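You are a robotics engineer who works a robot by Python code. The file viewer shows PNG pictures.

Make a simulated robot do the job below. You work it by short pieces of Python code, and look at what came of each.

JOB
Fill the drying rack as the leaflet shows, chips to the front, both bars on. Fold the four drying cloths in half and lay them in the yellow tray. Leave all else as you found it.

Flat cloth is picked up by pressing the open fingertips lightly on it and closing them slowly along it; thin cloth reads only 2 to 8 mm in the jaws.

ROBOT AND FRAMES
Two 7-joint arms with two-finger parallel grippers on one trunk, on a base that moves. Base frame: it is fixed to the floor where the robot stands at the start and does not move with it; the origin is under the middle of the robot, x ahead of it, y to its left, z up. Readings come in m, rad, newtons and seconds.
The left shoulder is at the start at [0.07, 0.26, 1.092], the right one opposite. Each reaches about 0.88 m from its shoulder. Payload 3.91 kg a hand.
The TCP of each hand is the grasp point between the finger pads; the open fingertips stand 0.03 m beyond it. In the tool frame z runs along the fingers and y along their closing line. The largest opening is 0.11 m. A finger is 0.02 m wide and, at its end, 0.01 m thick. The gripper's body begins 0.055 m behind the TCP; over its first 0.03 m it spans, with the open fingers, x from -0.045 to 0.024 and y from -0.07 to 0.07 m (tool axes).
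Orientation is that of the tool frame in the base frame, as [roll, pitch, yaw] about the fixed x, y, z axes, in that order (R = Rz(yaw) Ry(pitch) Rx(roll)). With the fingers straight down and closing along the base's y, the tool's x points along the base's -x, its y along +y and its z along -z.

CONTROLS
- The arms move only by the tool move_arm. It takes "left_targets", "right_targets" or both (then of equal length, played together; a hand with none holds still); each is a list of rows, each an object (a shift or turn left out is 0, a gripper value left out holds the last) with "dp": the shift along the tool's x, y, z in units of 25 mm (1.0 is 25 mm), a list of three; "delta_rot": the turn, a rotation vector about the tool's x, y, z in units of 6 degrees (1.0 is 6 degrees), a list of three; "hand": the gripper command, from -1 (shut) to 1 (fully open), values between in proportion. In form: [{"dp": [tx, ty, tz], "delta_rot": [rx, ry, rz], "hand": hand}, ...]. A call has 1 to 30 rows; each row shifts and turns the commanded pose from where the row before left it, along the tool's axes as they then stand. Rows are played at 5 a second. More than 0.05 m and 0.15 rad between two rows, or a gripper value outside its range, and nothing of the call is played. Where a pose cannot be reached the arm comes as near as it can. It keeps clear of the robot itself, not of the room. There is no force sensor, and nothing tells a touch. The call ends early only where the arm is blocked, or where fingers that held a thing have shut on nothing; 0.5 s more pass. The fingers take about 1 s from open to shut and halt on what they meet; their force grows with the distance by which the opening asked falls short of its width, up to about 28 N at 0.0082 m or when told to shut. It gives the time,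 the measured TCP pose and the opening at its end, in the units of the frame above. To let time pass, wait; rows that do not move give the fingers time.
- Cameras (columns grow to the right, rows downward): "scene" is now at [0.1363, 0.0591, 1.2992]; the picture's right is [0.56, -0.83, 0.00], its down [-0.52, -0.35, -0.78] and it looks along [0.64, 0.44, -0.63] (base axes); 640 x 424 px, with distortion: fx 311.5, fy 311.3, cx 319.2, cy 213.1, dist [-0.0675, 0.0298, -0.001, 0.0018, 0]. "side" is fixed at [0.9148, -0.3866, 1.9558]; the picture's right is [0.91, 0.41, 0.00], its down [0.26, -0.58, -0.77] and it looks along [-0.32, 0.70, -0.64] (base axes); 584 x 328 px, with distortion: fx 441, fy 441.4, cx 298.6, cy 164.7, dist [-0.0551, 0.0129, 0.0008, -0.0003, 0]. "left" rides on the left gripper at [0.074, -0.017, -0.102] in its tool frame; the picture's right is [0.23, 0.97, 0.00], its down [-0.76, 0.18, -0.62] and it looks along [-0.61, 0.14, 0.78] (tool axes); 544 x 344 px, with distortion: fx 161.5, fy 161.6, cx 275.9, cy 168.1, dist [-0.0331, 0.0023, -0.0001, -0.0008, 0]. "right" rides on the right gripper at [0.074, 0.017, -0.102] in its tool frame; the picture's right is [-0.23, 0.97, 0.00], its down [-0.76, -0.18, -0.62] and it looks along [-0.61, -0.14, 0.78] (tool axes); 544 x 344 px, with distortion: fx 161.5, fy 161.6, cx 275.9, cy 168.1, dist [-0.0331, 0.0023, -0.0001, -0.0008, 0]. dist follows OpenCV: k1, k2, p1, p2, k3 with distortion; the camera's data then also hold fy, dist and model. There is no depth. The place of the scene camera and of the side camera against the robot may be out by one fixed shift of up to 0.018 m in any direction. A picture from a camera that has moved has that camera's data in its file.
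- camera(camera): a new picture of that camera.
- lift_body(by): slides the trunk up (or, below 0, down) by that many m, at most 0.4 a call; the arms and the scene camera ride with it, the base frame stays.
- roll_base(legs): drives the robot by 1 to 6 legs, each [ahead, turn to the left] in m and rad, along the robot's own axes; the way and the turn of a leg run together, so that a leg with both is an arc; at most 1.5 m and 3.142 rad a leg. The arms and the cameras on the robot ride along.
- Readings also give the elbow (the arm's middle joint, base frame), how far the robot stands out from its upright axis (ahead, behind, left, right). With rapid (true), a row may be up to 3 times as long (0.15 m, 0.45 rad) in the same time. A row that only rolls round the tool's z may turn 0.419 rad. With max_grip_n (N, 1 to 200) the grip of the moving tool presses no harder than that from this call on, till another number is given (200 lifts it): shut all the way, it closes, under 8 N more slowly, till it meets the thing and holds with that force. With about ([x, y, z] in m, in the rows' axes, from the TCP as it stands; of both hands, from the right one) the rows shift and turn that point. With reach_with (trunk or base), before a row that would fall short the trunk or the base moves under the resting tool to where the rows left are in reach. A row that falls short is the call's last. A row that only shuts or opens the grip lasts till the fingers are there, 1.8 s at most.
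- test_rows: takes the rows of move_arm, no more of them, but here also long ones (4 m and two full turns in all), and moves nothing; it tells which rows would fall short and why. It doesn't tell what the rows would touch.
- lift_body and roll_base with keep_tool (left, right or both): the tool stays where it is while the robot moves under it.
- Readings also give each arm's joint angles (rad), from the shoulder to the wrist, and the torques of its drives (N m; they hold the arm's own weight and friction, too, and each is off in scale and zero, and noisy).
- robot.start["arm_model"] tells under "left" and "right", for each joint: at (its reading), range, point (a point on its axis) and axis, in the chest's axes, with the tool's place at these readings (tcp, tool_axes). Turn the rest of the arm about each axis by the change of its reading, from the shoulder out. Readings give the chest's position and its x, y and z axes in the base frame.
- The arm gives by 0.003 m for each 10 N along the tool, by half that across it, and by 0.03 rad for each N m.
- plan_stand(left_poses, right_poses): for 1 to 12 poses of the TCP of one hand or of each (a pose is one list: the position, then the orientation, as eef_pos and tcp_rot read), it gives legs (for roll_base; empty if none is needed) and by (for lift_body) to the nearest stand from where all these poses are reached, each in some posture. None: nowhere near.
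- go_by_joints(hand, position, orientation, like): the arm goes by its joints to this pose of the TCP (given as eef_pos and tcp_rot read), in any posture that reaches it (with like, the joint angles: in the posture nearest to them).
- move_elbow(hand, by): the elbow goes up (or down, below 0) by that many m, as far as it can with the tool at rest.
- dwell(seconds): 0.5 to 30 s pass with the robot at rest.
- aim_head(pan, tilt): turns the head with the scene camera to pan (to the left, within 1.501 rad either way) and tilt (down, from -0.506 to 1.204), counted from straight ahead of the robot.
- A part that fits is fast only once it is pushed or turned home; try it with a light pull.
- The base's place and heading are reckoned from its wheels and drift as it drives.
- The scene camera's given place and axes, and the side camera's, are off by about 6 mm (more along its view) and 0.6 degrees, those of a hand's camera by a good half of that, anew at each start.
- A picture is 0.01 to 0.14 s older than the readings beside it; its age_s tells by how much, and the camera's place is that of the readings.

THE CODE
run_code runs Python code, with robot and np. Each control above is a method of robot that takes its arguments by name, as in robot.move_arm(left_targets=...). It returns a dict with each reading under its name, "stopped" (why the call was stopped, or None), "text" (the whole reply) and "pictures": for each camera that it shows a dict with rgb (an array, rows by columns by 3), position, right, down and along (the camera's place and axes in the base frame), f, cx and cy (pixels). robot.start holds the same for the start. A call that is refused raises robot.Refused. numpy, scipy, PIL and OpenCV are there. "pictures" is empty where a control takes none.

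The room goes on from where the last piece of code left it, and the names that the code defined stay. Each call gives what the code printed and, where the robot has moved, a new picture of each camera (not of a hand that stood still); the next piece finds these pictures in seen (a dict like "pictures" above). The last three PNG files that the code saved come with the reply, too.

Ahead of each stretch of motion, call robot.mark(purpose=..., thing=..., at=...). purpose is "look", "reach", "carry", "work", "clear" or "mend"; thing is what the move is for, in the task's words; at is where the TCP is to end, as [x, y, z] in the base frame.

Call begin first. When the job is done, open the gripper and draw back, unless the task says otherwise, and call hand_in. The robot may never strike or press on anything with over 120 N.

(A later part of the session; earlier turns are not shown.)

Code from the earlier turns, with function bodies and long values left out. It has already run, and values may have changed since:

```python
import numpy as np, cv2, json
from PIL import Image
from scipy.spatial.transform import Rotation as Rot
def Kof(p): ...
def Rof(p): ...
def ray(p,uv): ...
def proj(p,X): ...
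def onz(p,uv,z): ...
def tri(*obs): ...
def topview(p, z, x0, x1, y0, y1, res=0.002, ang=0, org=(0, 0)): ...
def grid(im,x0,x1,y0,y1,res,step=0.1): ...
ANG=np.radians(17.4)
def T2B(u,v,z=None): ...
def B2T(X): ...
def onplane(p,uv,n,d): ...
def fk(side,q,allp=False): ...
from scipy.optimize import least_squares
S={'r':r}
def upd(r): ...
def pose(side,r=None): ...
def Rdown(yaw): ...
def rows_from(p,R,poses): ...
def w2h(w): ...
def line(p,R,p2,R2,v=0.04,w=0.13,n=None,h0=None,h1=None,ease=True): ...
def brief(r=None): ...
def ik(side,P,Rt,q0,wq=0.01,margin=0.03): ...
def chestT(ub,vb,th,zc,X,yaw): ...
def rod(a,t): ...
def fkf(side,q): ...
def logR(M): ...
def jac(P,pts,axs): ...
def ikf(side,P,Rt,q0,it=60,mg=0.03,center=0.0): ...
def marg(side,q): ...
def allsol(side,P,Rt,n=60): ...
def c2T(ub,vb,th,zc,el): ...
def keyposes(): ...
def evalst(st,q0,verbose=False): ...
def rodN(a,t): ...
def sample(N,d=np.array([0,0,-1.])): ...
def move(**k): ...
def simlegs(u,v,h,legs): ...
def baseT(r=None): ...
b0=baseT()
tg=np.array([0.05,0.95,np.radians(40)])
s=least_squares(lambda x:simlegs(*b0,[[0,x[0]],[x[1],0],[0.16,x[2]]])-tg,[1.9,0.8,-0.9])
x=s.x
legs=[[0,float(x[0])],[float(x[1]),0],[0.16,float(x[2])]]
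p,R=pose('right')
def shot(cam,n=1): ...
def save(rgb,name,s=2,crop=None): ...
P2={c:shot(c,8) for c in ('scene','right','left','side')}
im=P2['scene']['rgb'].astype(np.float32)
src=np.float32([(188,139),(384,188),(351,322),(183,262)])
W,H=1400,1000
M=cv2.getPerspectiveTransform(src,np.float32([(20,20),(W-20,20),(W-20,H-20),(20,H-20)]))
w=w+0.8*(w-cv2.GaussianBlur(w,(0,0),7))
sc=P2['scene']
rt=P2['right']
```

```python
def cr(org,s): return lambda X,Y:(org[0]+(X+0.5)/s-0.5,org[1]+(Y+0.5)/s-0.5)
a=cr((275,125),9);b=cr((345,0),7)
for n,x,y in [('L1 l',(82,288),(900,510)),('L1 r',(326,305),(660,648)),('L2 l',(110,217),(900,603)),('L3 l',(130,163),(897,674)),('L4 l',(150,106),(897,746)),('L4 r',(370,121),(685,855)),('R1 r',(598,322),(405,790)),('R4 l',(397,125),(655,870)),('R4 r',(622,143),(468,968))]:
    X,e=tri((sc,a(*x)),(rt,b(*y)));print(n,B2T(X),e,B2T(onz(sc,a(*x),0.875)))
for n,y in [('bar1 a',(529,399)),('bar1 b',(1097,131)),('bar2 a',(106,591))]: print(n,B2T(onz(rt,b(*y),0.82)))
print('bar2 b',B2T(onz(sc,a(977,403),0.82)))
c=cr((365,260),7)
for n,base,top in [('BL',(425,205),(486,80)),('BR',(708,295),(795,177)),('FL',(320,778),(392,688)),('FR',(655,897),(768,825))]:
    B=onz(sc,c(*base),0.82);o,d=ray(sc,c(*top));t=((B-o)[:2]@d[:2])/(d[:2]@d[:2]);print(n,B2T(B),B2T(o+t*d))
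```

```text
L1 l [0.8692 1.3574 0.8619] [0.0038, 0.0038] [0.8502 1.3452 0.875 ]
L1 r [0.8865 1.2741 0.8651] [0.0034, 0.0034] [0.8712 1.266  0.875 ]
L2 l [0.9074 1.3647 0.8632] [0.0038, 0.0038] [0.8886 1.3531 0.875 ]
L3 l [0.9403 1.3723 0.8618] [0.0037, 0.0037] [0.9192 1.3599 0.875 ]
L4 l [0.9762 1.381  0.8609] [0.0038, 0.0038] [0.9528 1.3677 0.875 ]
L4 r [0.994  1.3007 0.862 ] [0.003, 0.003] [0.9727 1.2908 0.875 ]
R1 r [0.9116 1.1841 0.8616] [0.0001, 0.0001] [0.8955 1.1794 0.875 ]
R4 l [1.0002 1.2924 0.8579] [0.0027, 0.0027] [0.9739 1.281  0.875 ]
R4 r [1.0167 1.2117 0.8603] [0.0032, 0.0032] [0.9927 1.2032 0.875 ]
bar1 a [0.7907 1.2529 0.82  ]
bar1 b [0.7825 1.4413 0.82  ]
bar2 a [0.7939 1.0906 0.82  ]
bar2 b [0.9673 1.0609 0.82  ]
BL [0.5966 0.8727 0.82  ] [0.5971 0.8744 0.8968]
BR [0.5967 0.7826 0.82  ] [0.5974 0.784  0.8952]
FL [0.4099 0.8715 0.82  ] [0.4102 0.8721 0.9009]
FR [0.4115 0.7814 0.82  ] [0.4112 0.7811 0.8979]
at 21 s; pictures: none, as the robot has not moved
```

```python
def keyposes():
    return [([0.865,1.31,0.96],-77.5),([0.865,1.31,0.89],-77.5),([0.975,1.335,0.89],-77.5),([0.975,1.335,0.96],-77.5),([0.995,1.245,0.96],-77.5),([0.995,1.245,0.89],-77.5),([0.885,1.22,0.96],-77.5),
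            ([0.787,1.347,0.93],-87),([0.787,1.347,0.84],-87),([0.8,1.15,0.96],-87),
            ([0.76,0.98,0.97],-90),([0.557,0.873,0.97],-90),([0.557,0.873,0.89],-90),([0.449,0.873,0.89],-90),([0.449,0.873,0.97],-90),([0.449,0.783,0.97],-90),([0.449,0.783,0.89],-90)]
res=[]
for us in (0.39,0.42,0.45):
 for th in (-44,-50,-56,-62):
  for vs in (1.2,1.25,1.3):
   for zc in (1.27,1.32):
    vb=vs-0.269*np.sin(np.radians(th+75));ub=us-0.269*np.cos(np.radians(th+75));st=(ub,vb,np.radians(th),zc)
    w,j=evalst(st,np.array([1.6,0.8,-2.0,1.4,-1.1,0.2,0.8]));res.append(tuple(float(round(x,3)) for x in (w,j,us,vs,th,ub,vb,zc,np.hypot(ub-0.364,vb-1.426))))
for x in sorted(res,reverse=True)[:20]:print(x)
b=sorted(res,reverse=True)[0];evalst((b[5],b[6],np.radians(b[4]),b[7]),np.array([1.6,0.8,-2.0,1.4,-1.1,0.2,0.8]),True)
```

```text
(0.184, 1.017, 0.39, 1.3, -50.0, 0.146, 1.186, 1.32, 0.324)
(0.182, 0.829, 0.42, 1.3, -50.0, 0.176, 1.186, 1.32, 0.304)
(0.179, 1.032, 0.39, 1.25, -44.0, 0.159, 1.111, 1.32, 0.375)
(0.173, 0.831, 0.42, 1.25, -44.0, 0.189, 1.111, 1.32, 0.36)
(0.171, 1.022, 0.39, 1.3, -44.0, 0.159, 1.161, 1.32, 0.334)
(0.171, 0.849, 0.45, 1.3, -50.0, 0.206, 1.186, 1.32, 0.287)
(0.158, 1.01, 0.39, 1.3, -56.0, 0.136, 1.212, 1.32, 0.313)
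(0.155, 0.82, 0.42, 1.3, -56.0, 0.166, 1.212, 1.32, 0.291)
(0.153, 0.861, 0.45, 1.3, -56.0, 0.196, 1.212, 1.32, 0.272)
(0.151, 1.024, 0.39, 1.25, -50.0, 0.146, 1.136, 1.32, 0.362)
(0.146, 0.822, 0.42, 1.25, -50.0, 0.176, 1.136, 1.32, 0.345)
(0.143, 1.01, 0.39, 1.25, -62.0, 0.128, 1.189, 1.32, 0.334)
(0.138, 1.029, 0.39, 1.2, -62.0, 0.128, 1.139, 1.32, 0.371)
(0.138, 0.946, 0.42, 1.25, -62.0, 0.158, 1.189, 1.32, 0.314)
(0.137, 1.029, 0.39, 1.2, -56.0, 0.136, 1.112, 1.32, 0.388)
(0.136, 1.039, 0.39, 1.2, -44.0, 0.159, 1.061, 1.32, 0.418)
(0.133, 1.003, 0.39, 1.3, -62.0, 0.128, 1.239, 1.32, 0.301)
(0.13, 1.033, 0.39, 1.2, -50.0, 0.146, 1.086, 1.32, 0.404)
(0.13, 1.016, 0.39, 1.25, -56.0, 0.136, 1.162, 1.32, 0.349)
(0.126, 0.814, 0.42, 1.3, -62.0, 0.158, 1.239, 1.32, 0.278)
[0.865, 1.31, 0.96] [ 1.38  1.45 -1.71  1.58 -1.25 -0.02  1.22] 0.22 [0.72 1.48 1.3 ]
[0.865, 1.31, 0.89] [ 1.08  1.37 -1.58  1.47 -1.07 -0.04  1.17] 0.4 [0.73 1.46 1.27]
[0.975, 1.335, 0.89] [ 1.18  1.11 -1.69  0.66 -1.14  0.25  0.71] 0.33 [0.75 1.37 1.24]
[0.975, 1.335, 0.96] [ 1.41  1.21 -1.77  0.84 -1.27  0.19  0.75] 0.2 [0.76 1.4  1.29]
[0.995, 1.245, 0.96] [ 1.46  0.95 -1.93  0.58 -1.25  0.33  0.8 ] 0.21 [0.77 1.3  1.28]
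[0.995, 1.245, 0.89] [ 1.3   0.83 -2.12  0.42 -1.02  0.57  0.9 ] 0.38 [0.76 1.27 1.23]
[0.885, 1.22, 0.96] [ 1.46  1.22 -1.77  1.44 -1.27  0.    1.31] 0.2 [0.75 1.4  1.3 ]
[0.787, 1.347, 0.93] [ 1.05  1.59 -1.56  1.88 -1.08 -0.13  1.17] 0.39 [0.69 1.53 1.31]
[0.787, 1.347, 0.84] [ 0.73  1.45 -1.48  1.69 -0.83 -0.17  1.09] 0.64 [0.71 1.5  1.27]
[0.8, 1.15, 0.96] [ 1.47  1.14 -1.78  1.75 -1.28 -0.09  1.53] 0.18 [0.76 1.37 1.3 ]
[0.76, 0.98, 0.97] [ 1.6   0.69 -1.94  1.53 -1.22  0.03  1.72] 0.25 [0.76 1.2  1.32]
[0.557, 0.873, 0.97] [ 1.61  0.24 -1.95  1.68 -1.2  -0.01  2.3 ] 0.27 [0.68 1.05 1.32]
[0.557, 0.873, 0.89] [ 1.4   0.23 -1.9   1.52 -1.2  -0.15  2.16] 0.27 [0.67 1.06 1.25]
[0.449, 0.873, 0.89] [ 1.38  0.05 -1.92  1.64 -1.23 -0.21  2.46] 0.24 [0.62 1.01 1.24]
[0.449, 0.873, 0.97] [ 1.6   0.05 -1.93  1.8  -1.21 -0.05  2.62] 0.26 [0.63 1.   1.32]
[0.449, 0.783, 0.97] [ 1.57 -0.11 -1.91  1.36 -1.24  0.07  2.36] 0.23 [0.57 0.97 1.31]
[0.449, 0.783, 0.89] [ 1.36 -0.13 -1.86  1.17 -1.25 -0.09  2.19] 0.22 [0.56 0.97 1.23]
at 21 s; pictures: none, as the robot has not moved
```

```python
b0=baseT();tg=np.array([0.185,1.10]);d=tg-b0[:2];h=np.arctan2(d[1],d[0])
legs=[[0,float(h-b0[2])],[float(np.linalg.norm(d)),0],[0,float(np.radians(-44)-h)]];print(legs)
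robot.mark(purpose="reach",thing="boards",at=[float(a) for a in T2B(0.81,1.206,1.288)])
upd(robot.lift_body(by=0.05))
upd(robot.roll_base(legs=legs))
upd(robot.aim_head(pan=0.25,tilt=0.95))
brief();print(baseT(),np.degrees(baseT()[2]))
```

```text
[[0, 0.3672741216818862], [0.22077944187493892, 0], [0, -1.8015317027123778]]
t 30.7 base [-0.1496, 1.1039, -0.461] chest [-0.1537, 1.1048, 1.3209] head [0.25, 0.948]
left [0.4099, 1.393, 1.288] T [0.8077 1.2067 1.288 ] [-3.142, 0.0, 2.679] w 0.11 q [-0.106, 2.302, 0.169, 1.955, -1.272, 0.674, 2.166] elb [0.6484 1.4002 1.573 ]
right [0.0701, 0.5458, 1.2802] T [0.2301 0.4999 1.2802] [3.136, -0.002, 1.803] w 0.11 q [2.604, 0.806, -2.372, 1.913, -1.393, 0.62, -2.953] elb [-0.009   0.5666  1.548 ]
[ 0.1874  1.0981 -0.7647] -43.813354355530954
at 31 s; pictures: scene, right, left, side
```

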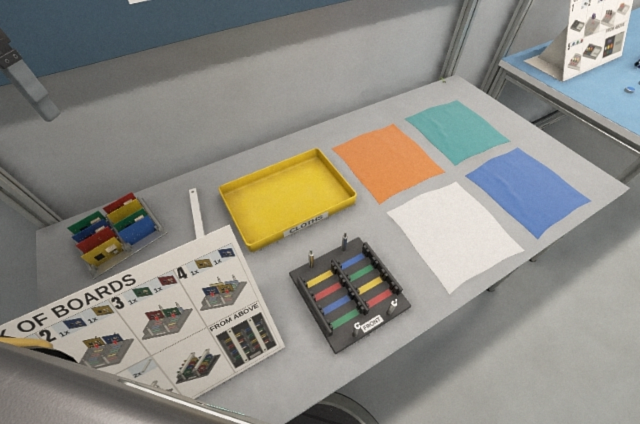

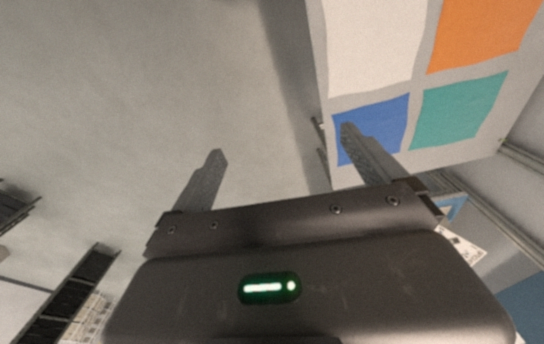

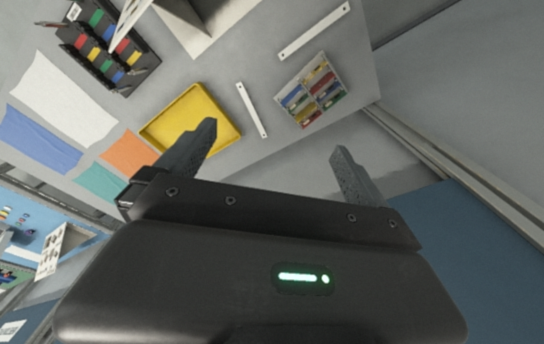

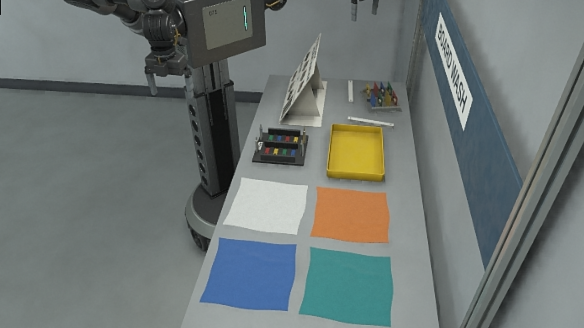

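```python
V={}
def view(name,cam,n=4):
    p=shot(cam,n);p['cam']=cam
    if cam in('left','right'): p['tcp'],p['Rt']=pose(cam);p['w']=S['r'][cam+'_gripper_width']
    V[name]=p;return p
s3=view('s3','scene',8);l3=view('l3','left',6);d3=view('d3','side',6)
save(s3['rgb'],'a.png',4,(0,220,300,410))
save(s3['rgb'],'b.png',7,(55,175,225,290))
save(l3['rgb'],'c.png',7,(225,0,375,145))
print(l3['position'],l3['Rt'].T@(l3['position']-l3['tcp']),l3['Rt'].T@Rof(l3))
```

```text
[0.3356 1.4109 1.3899] [ 0.0745 -0.0171 -0.1019] [[ 0.2266 -0.7617 -0.607 ]
 [ 0.974   0.1778  0.1404]
 [ 0.001  -0.623   0.7822]]
at 31 s; pictures: a.png, b.png, c.png
```

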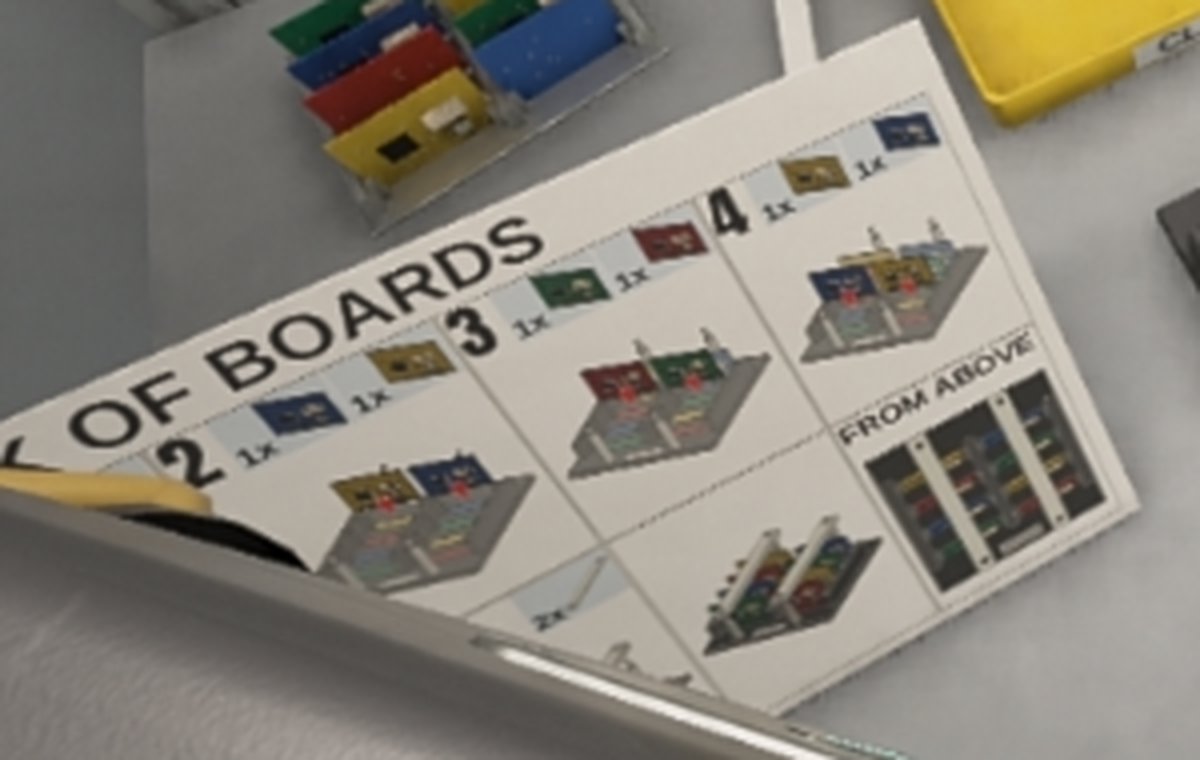

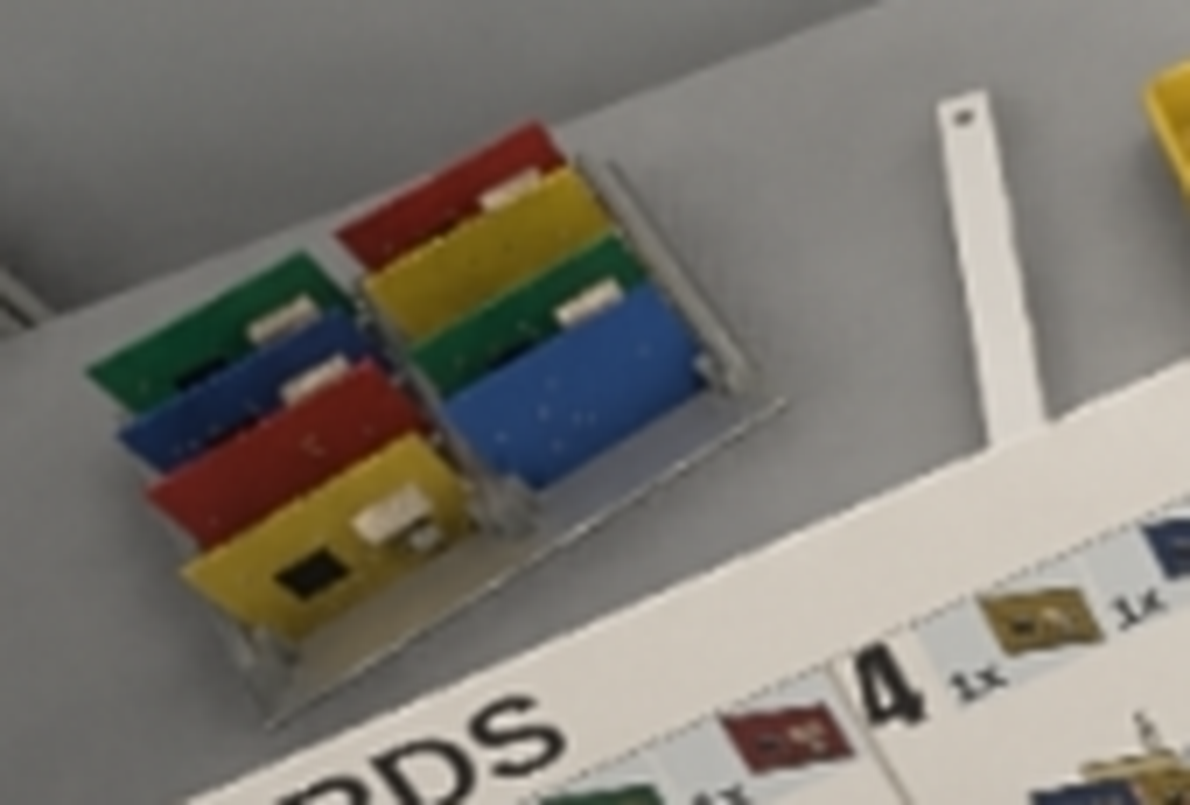

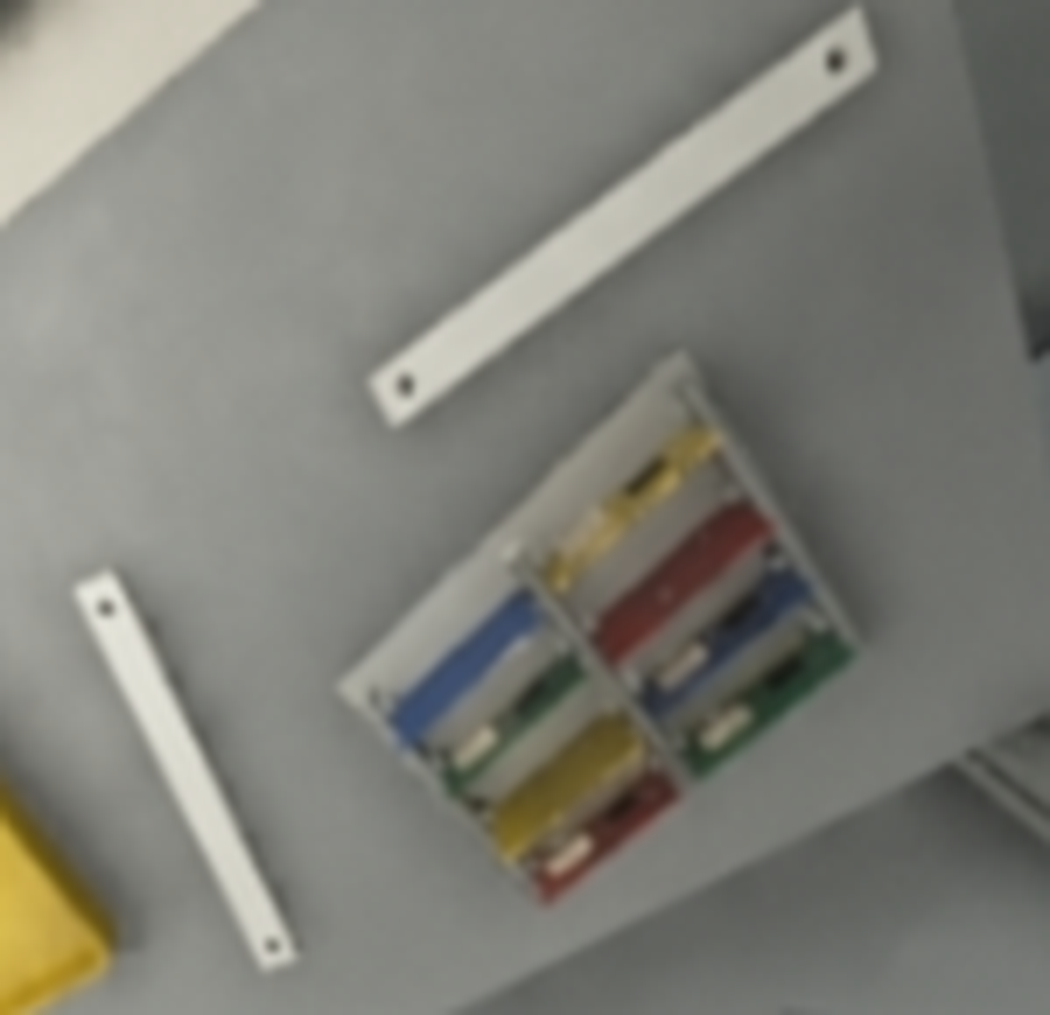

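```python
a=cr((55,175),7);b=cr((225,0),7)
for n,x,y in [('L4 l',(85,370),(857,655)),('L4 r',(304,248),(700,778)),('R4 l',(334,232),(683,797)),('R4 r',(538,119),(545,905)),('R1 r',(652,283),(408,748)),('bar2',(964,117),(272,945)),('holder FL',(268,725),(683,350)),('holder FR',(788,400),(335,685))]:
    X,e=tri((s3,a(*x)),(l3,b(*y)));print(n,B2T(X),e)
TOPS={'L1':((181,570),(418,430)),'L2':((143,490),(372,358)),'L3':((115,434),(343,308)),'L4':((85,370),(304,248)),'R1':((440,405),(652,283)),'R2':((405,350),(615,235)),'R3':((360,282),(570,166)),'R4':((334,232),(538,119))}
for k,(x,y) in TOPS.items():
    A=B2T(onz(s3,a(*x),0.868));B=B2T(onz(s3,a(*y),0.868));d=A-B
    print(k,(A+B)/2,np.linalg.norm(d).round(4),np.degrees(np.arctan2(-d[0],d[1])).round(1))
for y in [(405,385),(835,60),(105,607),(272,945)]: print(B2T(onz(l3,b(*y),0.82)))
save(s3['rgb'],'a.png',8,(280,225,415,360))
save(l3['rgb'],'b.png',8,(45,0,175,105))
```

```text
L4 l [0.9546 1.3668 0.8786] [0.0008, 0.0008]
L4 r [0.9696 1.2892 0.8814] [0.0005, 0.0005]
R4 l [0.9754 1.2796 0.8781] [0.0005, 0.0005]
R4 r [0.9911 1.202  0.8796] [0.0, 0.0]
R1 r [0.8934 1.1804 0.8758] [0.0008, 0.0008]
bar2 [0.9608 1.0601 0.8284] [0.0007, 0.0007]
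holder FL [0.825  1.3533 0.8171] [0.0011, 0.0011]
holder FR [0.8651 1.1588 0.821 ] [0.0, 0.0]
L1 [0.8692 1.3092 0.868 ] 0.0829 12.6
L2 [0.9096 1.3189 0.868 ] 0.0815 12.7
L3 [0.9388 1.3257 0.868 ] 0.0817 11.9
L4 [0.9747 1.3343 0.868 ] 0.0802 13.2
R1 [0.8933 1.221  0.868 ] 0.08 11.7
R2 [0.9236 1.2287 0.868 ] 0.0797 10.6
R3 [0.965  1.2385 0.868 ] 0.0817 12.0
R4 [0.9951 1.2448 0.868 ] 0.0808 12.9
[0.7776 1.2469 0.82  ]
[0.7694 1.4337 0.82  ]
[0.7811 1.0855 0.82  ]
[0.9646 1.0567 0.82  ]
at 31 s; pictures: a.png, b.png
```

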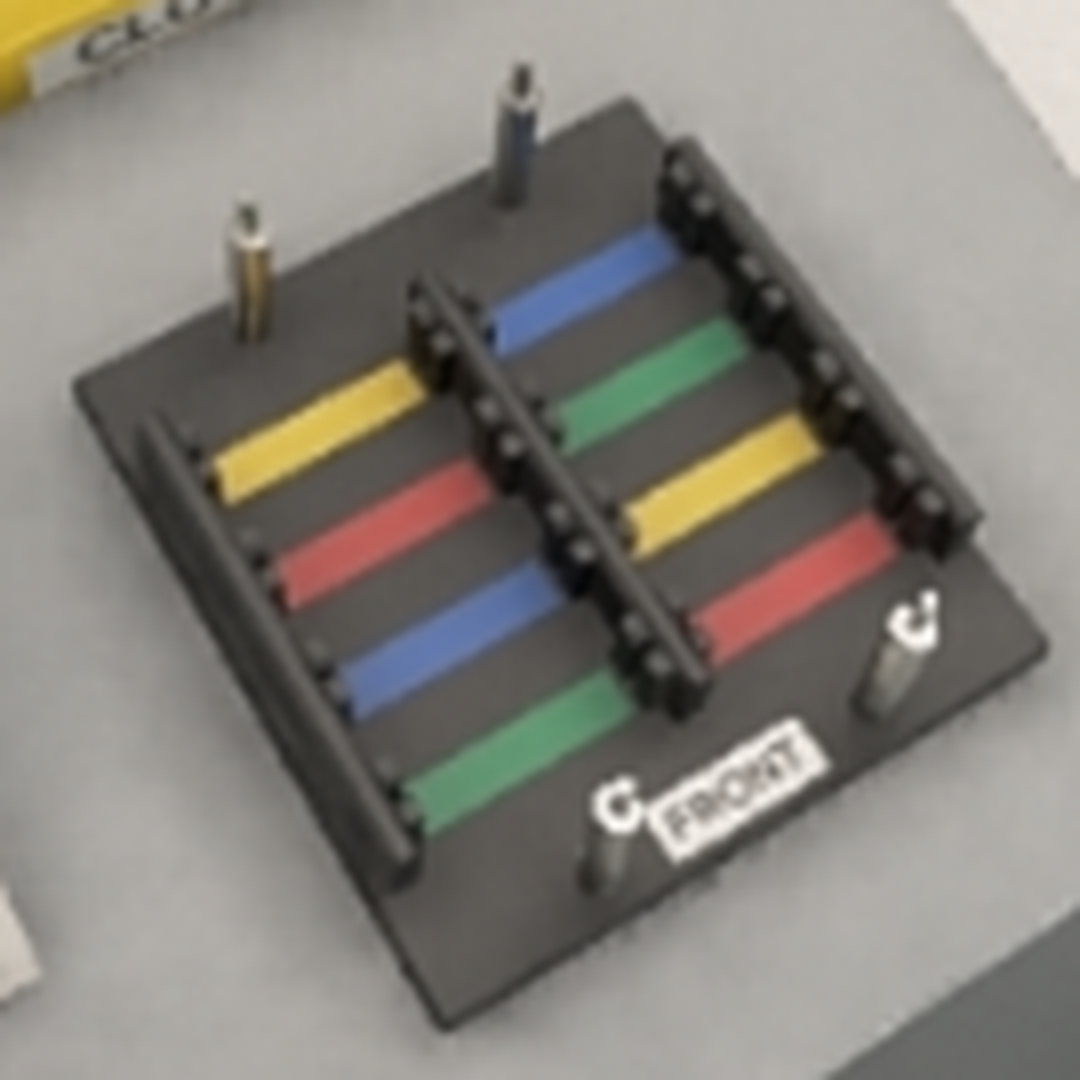

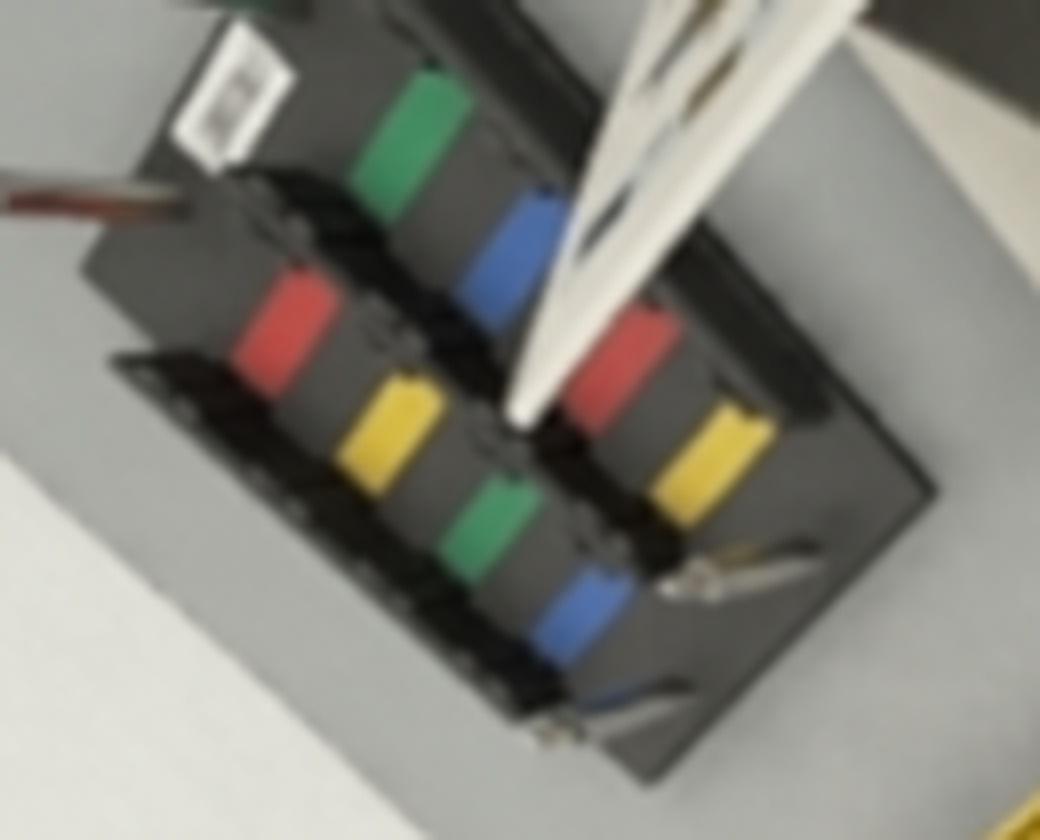

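```python
def chest(r=None):
    r=r or S['r'];return np.array(r['chest position']),np.array(r['chest axes']).T
def RT(yaw_deg): return Rdown(np.radians(yaw_deg)+ANG)
def toC(P,Rt):
    c,Rc=chest();return Rc.T@(P-c),Rc.T@Rt
def fromC(X):
    c,Rc=chest();return c+Rc@X
print(chest())
q0=np.array(S['r']['left_joint angles']);P,Rt,pts,axs=fkf('left',q0);print(fromC(P),pose('left')[0])
tgtP=T2B(0.872,1.215,1.0);tgtR=RT(-78)
q1,e,er,pts=ikf('left',*toC(tgtP,tgtR),[1.4,1.2,-1.8,1.5,-1.25,0,1.3],center=0.3);print(q1,e,er)
for t in np.linspace(0,1,9):
    P,Rt,pts,axs=fkf('left',q0+(q1-q0)*t);print(B2T(fromC(P)),B2T(fromC(pts[3])),B2T(fromC(pts[5])))
```

```text
(array([-0.1537,  1.1048,  1.3209]), array([[ 0.895 ,  0.446 ,  0.0001],
       [-0.446 ,  0.895 ,  0.    ],
       [-0.0001,  0.    ,  1.    ]]))
[0.4094 1.393  1.2882] [0.4099 1.393  1.288 ]
[ 1.632   1.3113 -1.8565  1.7017 -1.344  -0.0136  1.3621] 1.4483370347075052e-07 0.0
[0.8073 1.2068 1.2882] [0.6485 1.3996 1.573 ] [0.8074 1.2068 1.4782]
[0.8273 1.2728 1.2638] [0.6357 1.4592 1.537 ] [0.8222 1.2881 1.4531]
[0.8353 1.3184 1.2183] [0.6309 1.502  1.4885] [0.8306 1.3467 1.4061]
[0.8365 1.3376 1.1608] [0.6361 1.5255 1.4345] [0.837  1.3758 1.3469]
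[0.8352 1.3313 1.1023] [0.651  1.5293 1.383 ] [0.8436 1.3749 1.287 ]
[0.8347 1.3062 1.0522] [0.6738 1.5154 1.3412] [0.8508 1.3493 1.2366]
[0.8383 1.2723 1.0165] [0.7014 1.4873 1.3148] [0.8579 1.3075 1.2022]
[0.8495 1.2394 0.9984] [0.7294 1.4503 1.3074] [0.8648 1.2597 1.1867]
[0.872 1.215 1.   ] [0.7534 1.4097 1.3201] [0.8719 1.2149 1.19  ]
at 31 s; pictures: none, as the robot has not moved
```

```python
def fl(x): return [float(a) for a in x]
def eul(R): return fl(Rot.from_matrix(R).as_euler('xyz'))
robot.mark(purpose="reach",thing="blue board",at=fl(tgtP))
upd(robot.go_by_joints(hand='left',position=fl(tgtP),orientation=eul(tgtR),like=fl(q1)));brief()
l4=view('l4','left',4);save(l4['rgb'],'a.png',3,(100,0,460,260))
```

```text
t 34.5 base [-0.1496, 1.1039, -0.461] chest [-0.1536, 1.1049, 1.321] head [0.25, 0.948]
left [0.4686, 1.4212, 1.0001] T [0.8722 1.216  1.0001] [-3.14, -0.002, 2.086] w 0.11 q [1.578, 1.316, -1.784, 1.698, -1.368, -0.023, 1.356] elb [0.7525 1.4115 1.315 ]
right [0.0702, 0.5462, 1.2804] T [0.2303 0.5002 1.2804] [3.138, -0.002, 1.803] w 0.11 q [2.606, 0.805, -2.375, 1.915, -1.389, 0.621, -2.951] elb [-0.009   0.5666  1.548 ]
at 35 s; pictures: scene, left, side, a.png
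```

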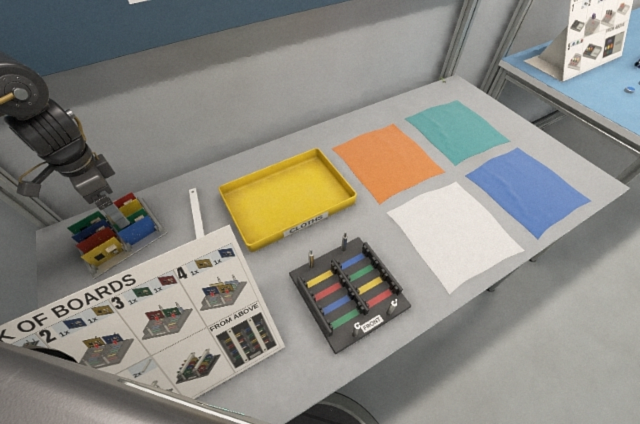

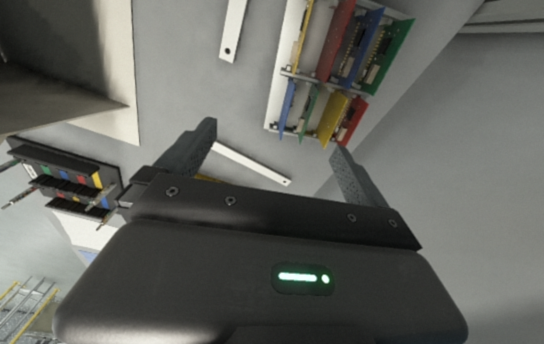

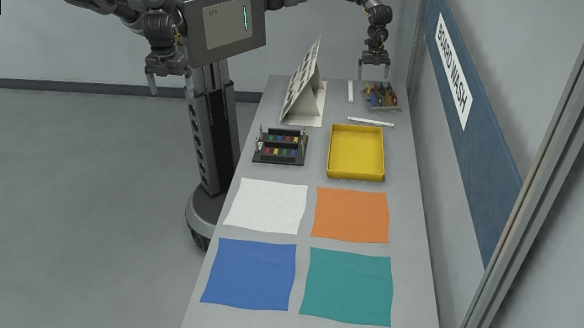

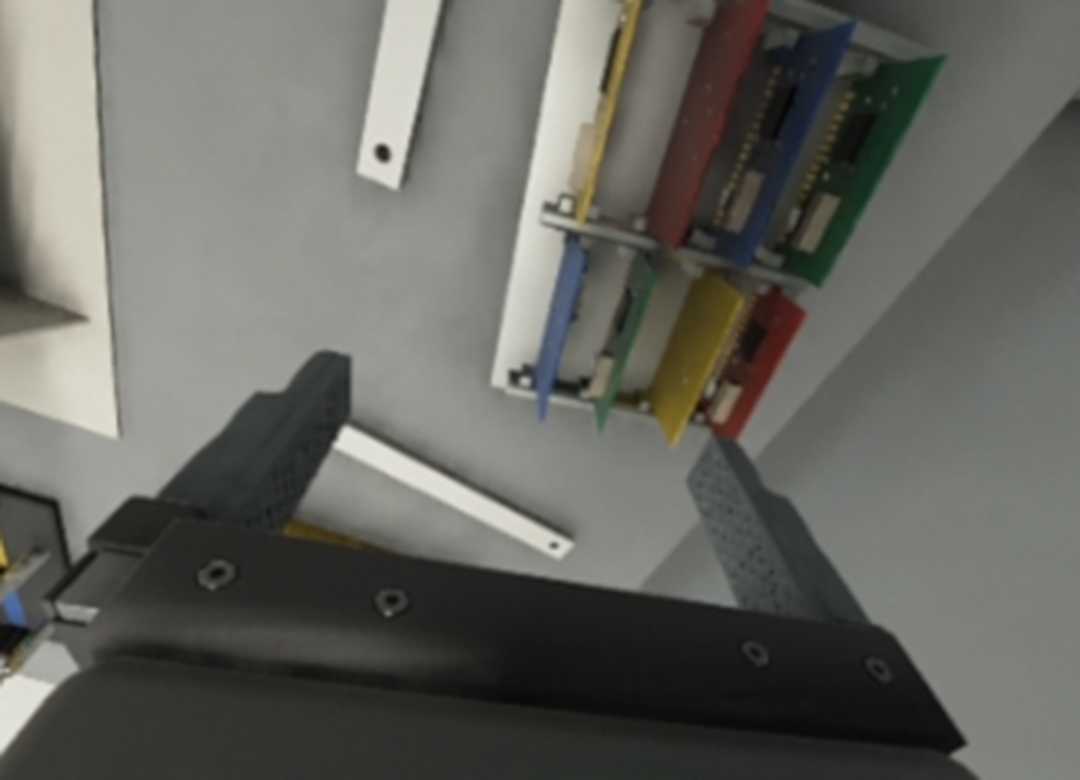

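```python
save(l4['rgb'],'a.png',7,(255,0,425,160))
save(l4['rgb'],'b.png',8,(0,125,135,235))
save(l4['rgb'],'c.png',5,(125,30,365,200))
```

```text
at 35 s; pictures: a.png, b.png, c.png
```

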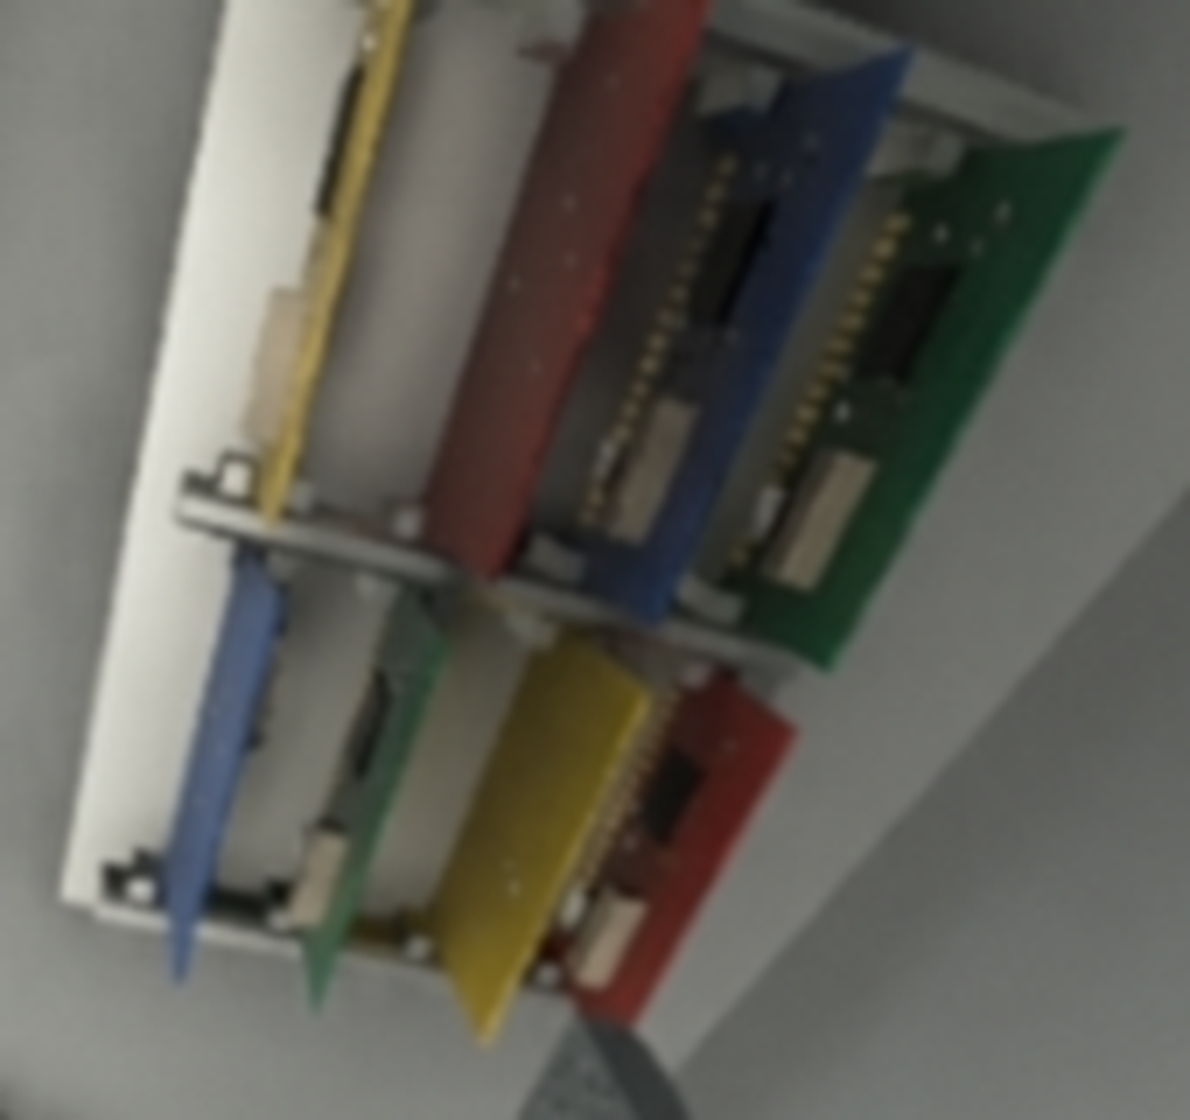

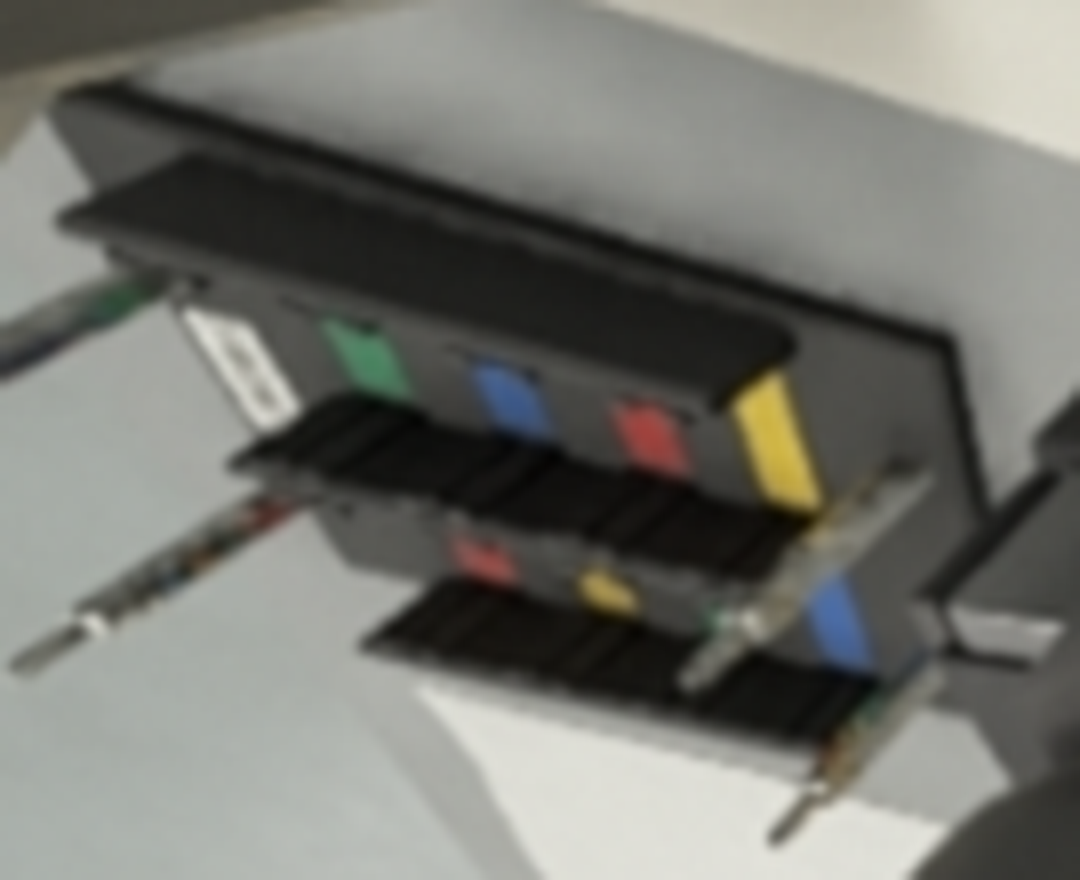

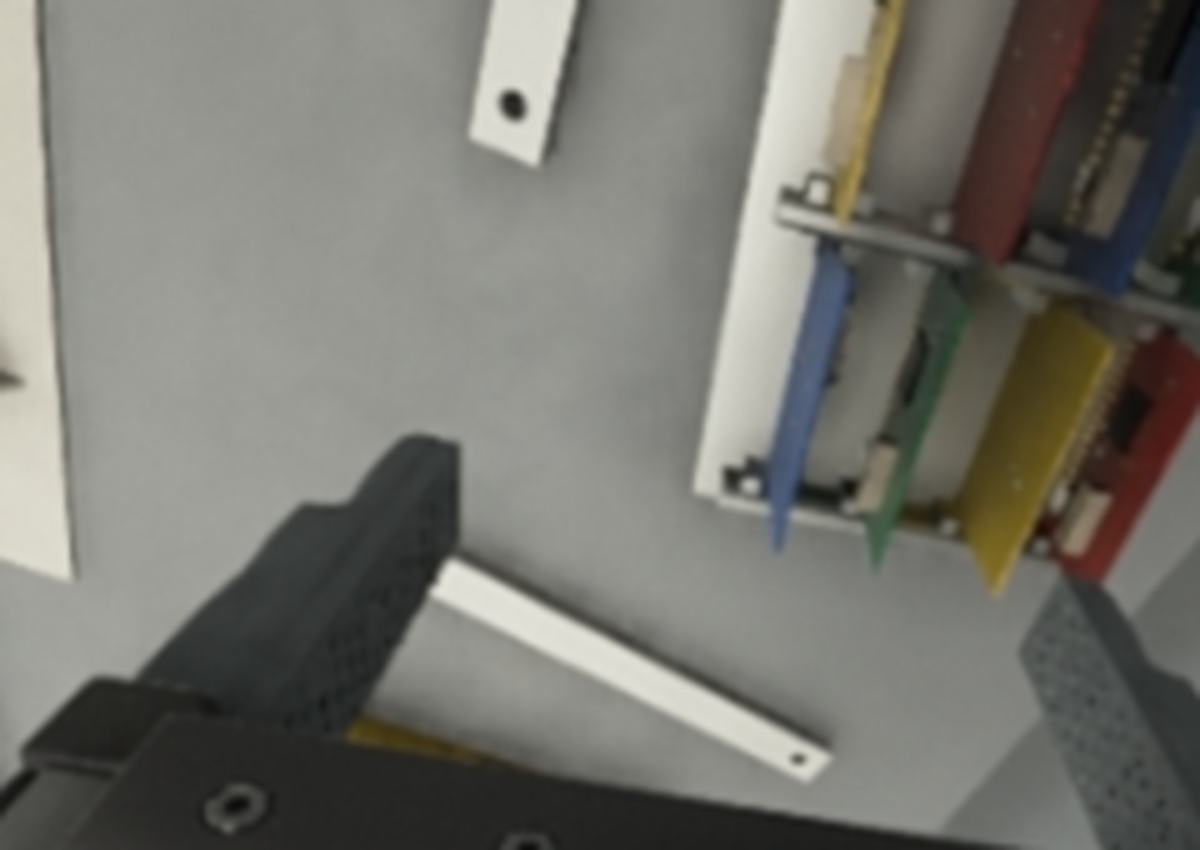

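```python
OBS=[]  # (view, point, uv, sigma)
def add(vn,f,d,sig=0.4):
    for k,xy in d.items():
        OBS[:]=[o for o in OBS if not(o[0]==vn and o[1]==k)]
        OBS.append((vn,k,np.array(f(*xy)),sig))
a=cr((55,175),7)
for k,(x,y) in TOPS.items(): add('s3',a,{k+'l':x,k+'r':y},0.5)
add('s3',a,{'b2b':(964,117),'hFL':(268,725),'hFR':(788,400),'b2c1':(937,100),'b2c2':(988,90)})
add('s3',cr((280,225),8),{'pBL':(247,205),'pBR':(522,67),'pFL':(635,782),'pFR':(932,597),'kBL':(73,385),'kBR':(628,95),'kFR':(1048,645)},0.5)
add('l3',cr((225,0),7),{'L4l':(857,655),'L4r':(700,778),'R4l':(683,797),'R4r':(545,905),'R1r':(408,748),'hFL':(683,350),'hFR':(335,685),'b1c1':(368,383),'b1c2':(396,430),'b2c1':(297,957),'b2c2':(264,970)},0.5)
add('l3',cr((225,0),7),{'b1a':(405,385),'b1b':(835,60),'b2a':(105,607),'b2b':(272,945)},0.25)
add('l3',cr((45,0),8),{'pBL':(665,590),'pBR':(535,743),'kBL':(935,495),'kBR':(650,785),'kFR':(82,270)},0.6)
add('l4',cr((255,0),7),{'L3l':(912,47),'L4l':(1127,127),'L4r':(830,672),'L3r':(660,622),'L2r':(492,578),'L1r':(270,522),'R1l':(280,598),'R1r':(178,988),'R2l':(447,638),'R2r':(316,1012),'R3l':(650,692),'R3r':(485,1047),'R4l':(800,730),'hFR':(62,900)},0.5)
add('l4',cr((125,30),5),{'b1a':(513,104),'b2b':(798,759)},0.25)
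add('l4',cr((125,30),5),{'b1c1':(470,137),'b1c2':(540,167),'b2c1':(833,757),'b2c2':(809,782)},0.5)
add('l4',cr((0,125),8),{'pFR':(18,665),'pBL':(690,683),'pBR':(776,838),'kBL':(950,345)},0.6)
c=cr((125,30),5)
FING=[('l4',np.array([0.01,-0.055,0.03]),c(460,443)),('l4',np.array([-0.01,-0.055,0.03]),c(460,535)),('l4',np.array([0.01,0.055,0.03]),c(1063,577)),('l4',np.array([-0.01,0.055,0.03]),c(1018,652))]
for vn,X,uv in FING: print(proj(V[vn],V[vn]['tcp']+V[vn]['Rt']@X)[0],uv)
for n in ('l3','l4'):
    p=V[n];print(p['Rt'].T@(p['position']-p['tcp']),Rot.from_matrix(p['Rt'].T@Rof(p)).as_rotvec())
```

```text
[216.0549 121.4914] (216.6, 118.2)
[215.9598 141.6207] (216.6, 136.6)
[334.916  146.7152] (337.2, 145.0)
[326.2375 163.1338] (328.2, 160.0)
[ 0.0745 -0.0171 -0.1019] [-0.5664 -0.4511  1.2877]
[ 0.0746 -0.0175 -0.1018] [-0.5683 -0.4517  1.2878]
at 35 s; pictures: none, as the robot has not moved
```

```python
from scipy.sparse import lil_matrix
MT={'left':np.zeros(6),'scene':np.zeros(6),'right':np.zeros(6),'side':np.zeros(6)};PV={};PT={}
def corr(p,m=None,e=None):
    m=MT[p['cam']] if m is None else m
    R=Rof(p);pos=np.array(p['position'])+R@m[:3];R=R@cv2.Rodrigues(m[3:].astype(float))[0]
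    if e is not None: pos=pos+e[:3];R=cv2.Rodrigues(e[3:].astype(float))[0]@R
    q=dict(p);q['position']=pos;q['right'],q['down'],q['along']=R.T;return q
def C(n): return corr(V[n],None,PV.get(n))
def projf(p,X):
    R=np.array([p['right'],p['down'],p['along']]);Xc=(np.atleast_2d(X)-p['position'])@R.T
    x=Xc[:,0]/Xc[:,2];y=Xc[:,1]/Xc[:,2];r2=x*x+y*y;k1,k2,p1,p2,k3=p['dist'];f=1+k1*r2+k2*r2*r2
    return np.c_[p['f']*(x*f+2*p1*x*y+p2*(r2+2*x*x))+p['cx'],p['fy']*(y*f+p1*(r2+2*y*y)+2*p2*x*y)+p['cy']]
def BA(extra=None,fing=True,show=1.0,fs=1.0):
    cnt={}
    for o in OBS: cnt.setdefault(o[1],[]).append(o)
    names=[k for k in cnt if len(cnt[k])>1];ob=[o for o in OBS if o[1] in names]
    vs=sorted({o[0] for o in ob});cams=sorted({V[v]['cam'] for v in vs})
    X0=np.array([tri(*[(C(o[0]),o[2]) for o in cnt[k]])[0] for k in names])
    idx={v:[i for i,o in enumerate(ob) if o[0]==v] for v in vs}
    pi=np.array([names.index(o[1]) for o in ob]);UV=np.array([o[2] for o in ob]);SG=np.array([o[3] for o in ob])
    nc,nv=len(cams),len(vs)
    def un(x): return {c:x[6*i:6*i+6] for i,c in enumerate(cams)},{v:x[6*(nc+i):6*(nc+i)+6] for i,v in enumerate(vs)},x[6*(nc+nv):].reshape(-1,3)
    def f(x,raw=False):
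        m,e,X=un(x);r=np.zeros((len(ob),2));o=[]
        for v in vs:
            r[idx[v]]=projf(corr(V[v],m[V[v]['cam']],e[v]),X[pi[idx[v]]])-UV[idx[v]]
            o.append(e[v]/np.r_[[0.0005]*3,[0.0015]*3])
        for c in cams:o.append(m[c]/(np.r_[[0.003]*3,[0.006]*3] if c in('left','right') else np.r_[[0.009]*3,[0.009]*3]))
        fr=[]
        if fing:
            for vn,Xt,uv in FING: fr.append(projf(corr(V[vn],m[V[vn]['cam']]),V[vn]['tcp']+V[vn]['Rt']@Xt)[0]-uv)
            o+=[a/fs for a in fr]
        if extra:o.append(np.array(extra(dict(zip(names,X)))))
        if raw:return r,fr
        return np.r_[(r/SG[:,None]).ravel(),np.concatenate(o)]
    x0=np.r_[np.concatenate([MT[c] for c in cams]),np.zeros(6*nv),X0.ravel()]
    s=least_squares(f,x0,x_scale=1e-3,loss='soft_l1',f_scale=2.0,max_nfev=40)
    m,e,X=un(s.x);MT.update(m);PV.update(e);PT.update(dict(zip(names,X)))
    cov=np.linalg.inv(s.jac.T@s.jac);sd_=np.sqrt(np.diag(cov));ms,es,Xs=un(sd_)
    r,fr=f(s.x,True);print('rms px',np.sqrt((r**2).mean()).round(2),'fing',np.round(fr,1).tolist())
    for c in cams:print(c,m[c],'+-',ms[c])
    print('big',[(o[0],o[1],r[i].round(1).tolist()) for i,o in enumerate(ob) if np.abs(r[i]).max()>show])
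    return dict(zip(names,Xs))
for fg in (False,True):
    sdv=BA(fing=fg)
    for k in PT: print(k,B2T(PT[k]),(sdv[k]*1000).round(1))
r0=view('r0','right',1)
```

```text
rms px 0.24 fing []
left [-0.0017  0.0012  0.0014 -0.0085  0.0039  0.0009] +- [0.0025 0.0026 0.0028 0.0041 0.0044 0.0046]
scene [-0.0036 -0.0033 -0.0013  0.0045  0.0042  0.0022] +- [0.0055 0.005  0.0046 0.0058 0.0062 0.0051]
big [('l3', 'R1r', [-1.0, 0.6])]
L1r [0.8717 1.262  0.8843] [2.5 2.4 4.1]
L2r [0.9106 1.2714 0.8853] [2.6 2.4 4.3]
L3l [0.9234 1.3543 0.8855] [2.8 2.9 5. ]
L3r [0.9436 1.2787 0.8813] [2.9 2.5 4.5]
L4l [0.959  1.363  0.8843] [3.1 3.1 5.2]
L4r [0.9753 1.2861 0.8859] [3.1 2.6 4.6]
R1l [0.8788 1.2526 0.885 ] [2.5 2.4 4. ]
R1r [0.8965 1.176  0.8847] [2.5 2.5 3.8]
R2l [0.9089 1.2599 0.8853] [2.6 2.4 4.1]
R2r [0.9271 1.1829 0.8838] [2.7 2.5 3.9]
R3l [0.9469 1.2688 0.8876] [2.9 2.5 4.4]
R3r [0.9662 1.1917 0.885 ] [2.9 2.5 4. ]
R4l [0.9793 1.2759 0.8841] [3.1 2.5 4.5]
R4r [0.9966 1.199  0.884 ] [3.9 2.9 5.2]
b2b [0.9673 1.0573 0.8311] [2.7 2.6 4. ]
hFL [0.8308 1.3502 0.8217] [3. 3. 5.]
hFR [0.8732 1.1559 0.8232] [2.5 2.5 4. ]
b2c1 [0.9816 1.0648 0.831 ] [2.9 2.7 4.2]
b2c2 [0.9795 1.0444 0.8288] [2.9 2.7 4.2]
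pBL [0.5982 0.8738 0.907 ] [3.  3.2 4. ]
pBR [0.5989 0.7842 0.9048] [3.3 3.5 4.2]
pFR [0.4145 0.7809 0.9048] [3.7 4.1 4.6]
kBL [0.6109 0.9281 0.8235] [2.9 3.1 4.2]
kBR [0.6122 0.7295 0.8247] [3.8 4.1 5.5]
kFR [0.4028 0.7282 0.825 ] [3.9 4.8 5.8]
b1c1 [0.7748 1.2318 0.8317] [2.5 2.5 5.9]
b1c2 [0.7949 1.2332 0.8331] [2.4 2.5 6.5]
b1a [0.7834 1.2441 0.83  ] [2.4 2.3 4.6]
rms px 0.24 fing [[0.2, -0.6], [-0.0, 1.7], [-0.1, -1.3], [-0.1, 0.4]]
left [-0.002   0.0014  0.0019 -0.0082  0.0043 -0.0009] +- [0.0008 0.0008 0.0012 0.0033 0.0038 0.0041]
scene [-0.0031 -0.0042 -0.0009  0.0042  0.004   0.0006] +- [0.0051 0.0045 0.0042 0.0056 0.0061 0.0047]
big [('l3', 'R1r', [-1.0, 0.6])]
L1r [0.8714 1.2615 0.884 ] [1.2 1.  3. ]
L2r [0.9103 1.2709 0.8849] [1.5 1.1 3.2]
L3l [0.923  1.3539 0.8851] [1.7 2.  4.1]
L3r [0.9433 1.2783 0.881 ] [1.9 1.2 3.5]
L4l [0.9586 1.3626 0.8839] [2.2 2.4 4.4]
L4r [0.975  1.2858 0.8855] [2.2 1.4 3.6]
R1l [0.8786 1.2521 0.8847] [1.2 1.  2.8]
R1r [0.8964 1.1755 0.8845] [1.4 1.2 2.6]
R2l [0.9087 1.2594 0.885 ] [1.4 1.1 3. ]
R2r [0.9269 1.1824 0.8835] [1.6 1.2 2.7]
R3l [0.9466 1.2684 0.8873] [1.9 1.2 3.3]
R3r [0.966  1.1913 0.8847] [1.9 1.2 2.8]
R4l [0.979  1.2755 0.8837] [2.2 1.3 3.5]
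R4r [0.9964 1.1987 0.8836] [3.2 2.1 4.3]
b2b [0.9673 1.0569 0.8308] [1.7 1.5 2.6]
hFL [0.8304 1.3496 0.8214] [2.  2.3 4.1]
hFR [0.8731 1.1553 0.8229] [1.4 1.3 2.7]
b2c1 [0.9816 1.0644 0.8307] [2.1 1.6 2.9]
b2c2 [0.9796 1.044  0.8285] [2.1 1.6 2.9]
pBL [0.5986 0.8728 0.907 ] [2.2 2.5 2.6]
pBR [0.5994 0.7832 0.9048] [2.6 2.9 2.8]
pFR [0.415  0.7796 0.9049] [3.  3.5 3.2]
kBL [0.6111 0.9271 0.8235] [2.1 2.4 2.8]
kBR [0.6127 0.7284 0.8247] [3.2 3.6 4.4]
kFR [0.4034 0.7268 0.8251] [3.3 4.3 4.5]
b1c1 [0.7746 1.2311 0.8316] [1.3 1.6 5.1]
b1c2 [0.7947 1.2326 0.833 ] [1.2 1.6 5.7]
b1a [0.7831 1.2434 0.8299] [1.1 1.2 3.4]
at 35 s; pictures: none, as the robot has not moved
```

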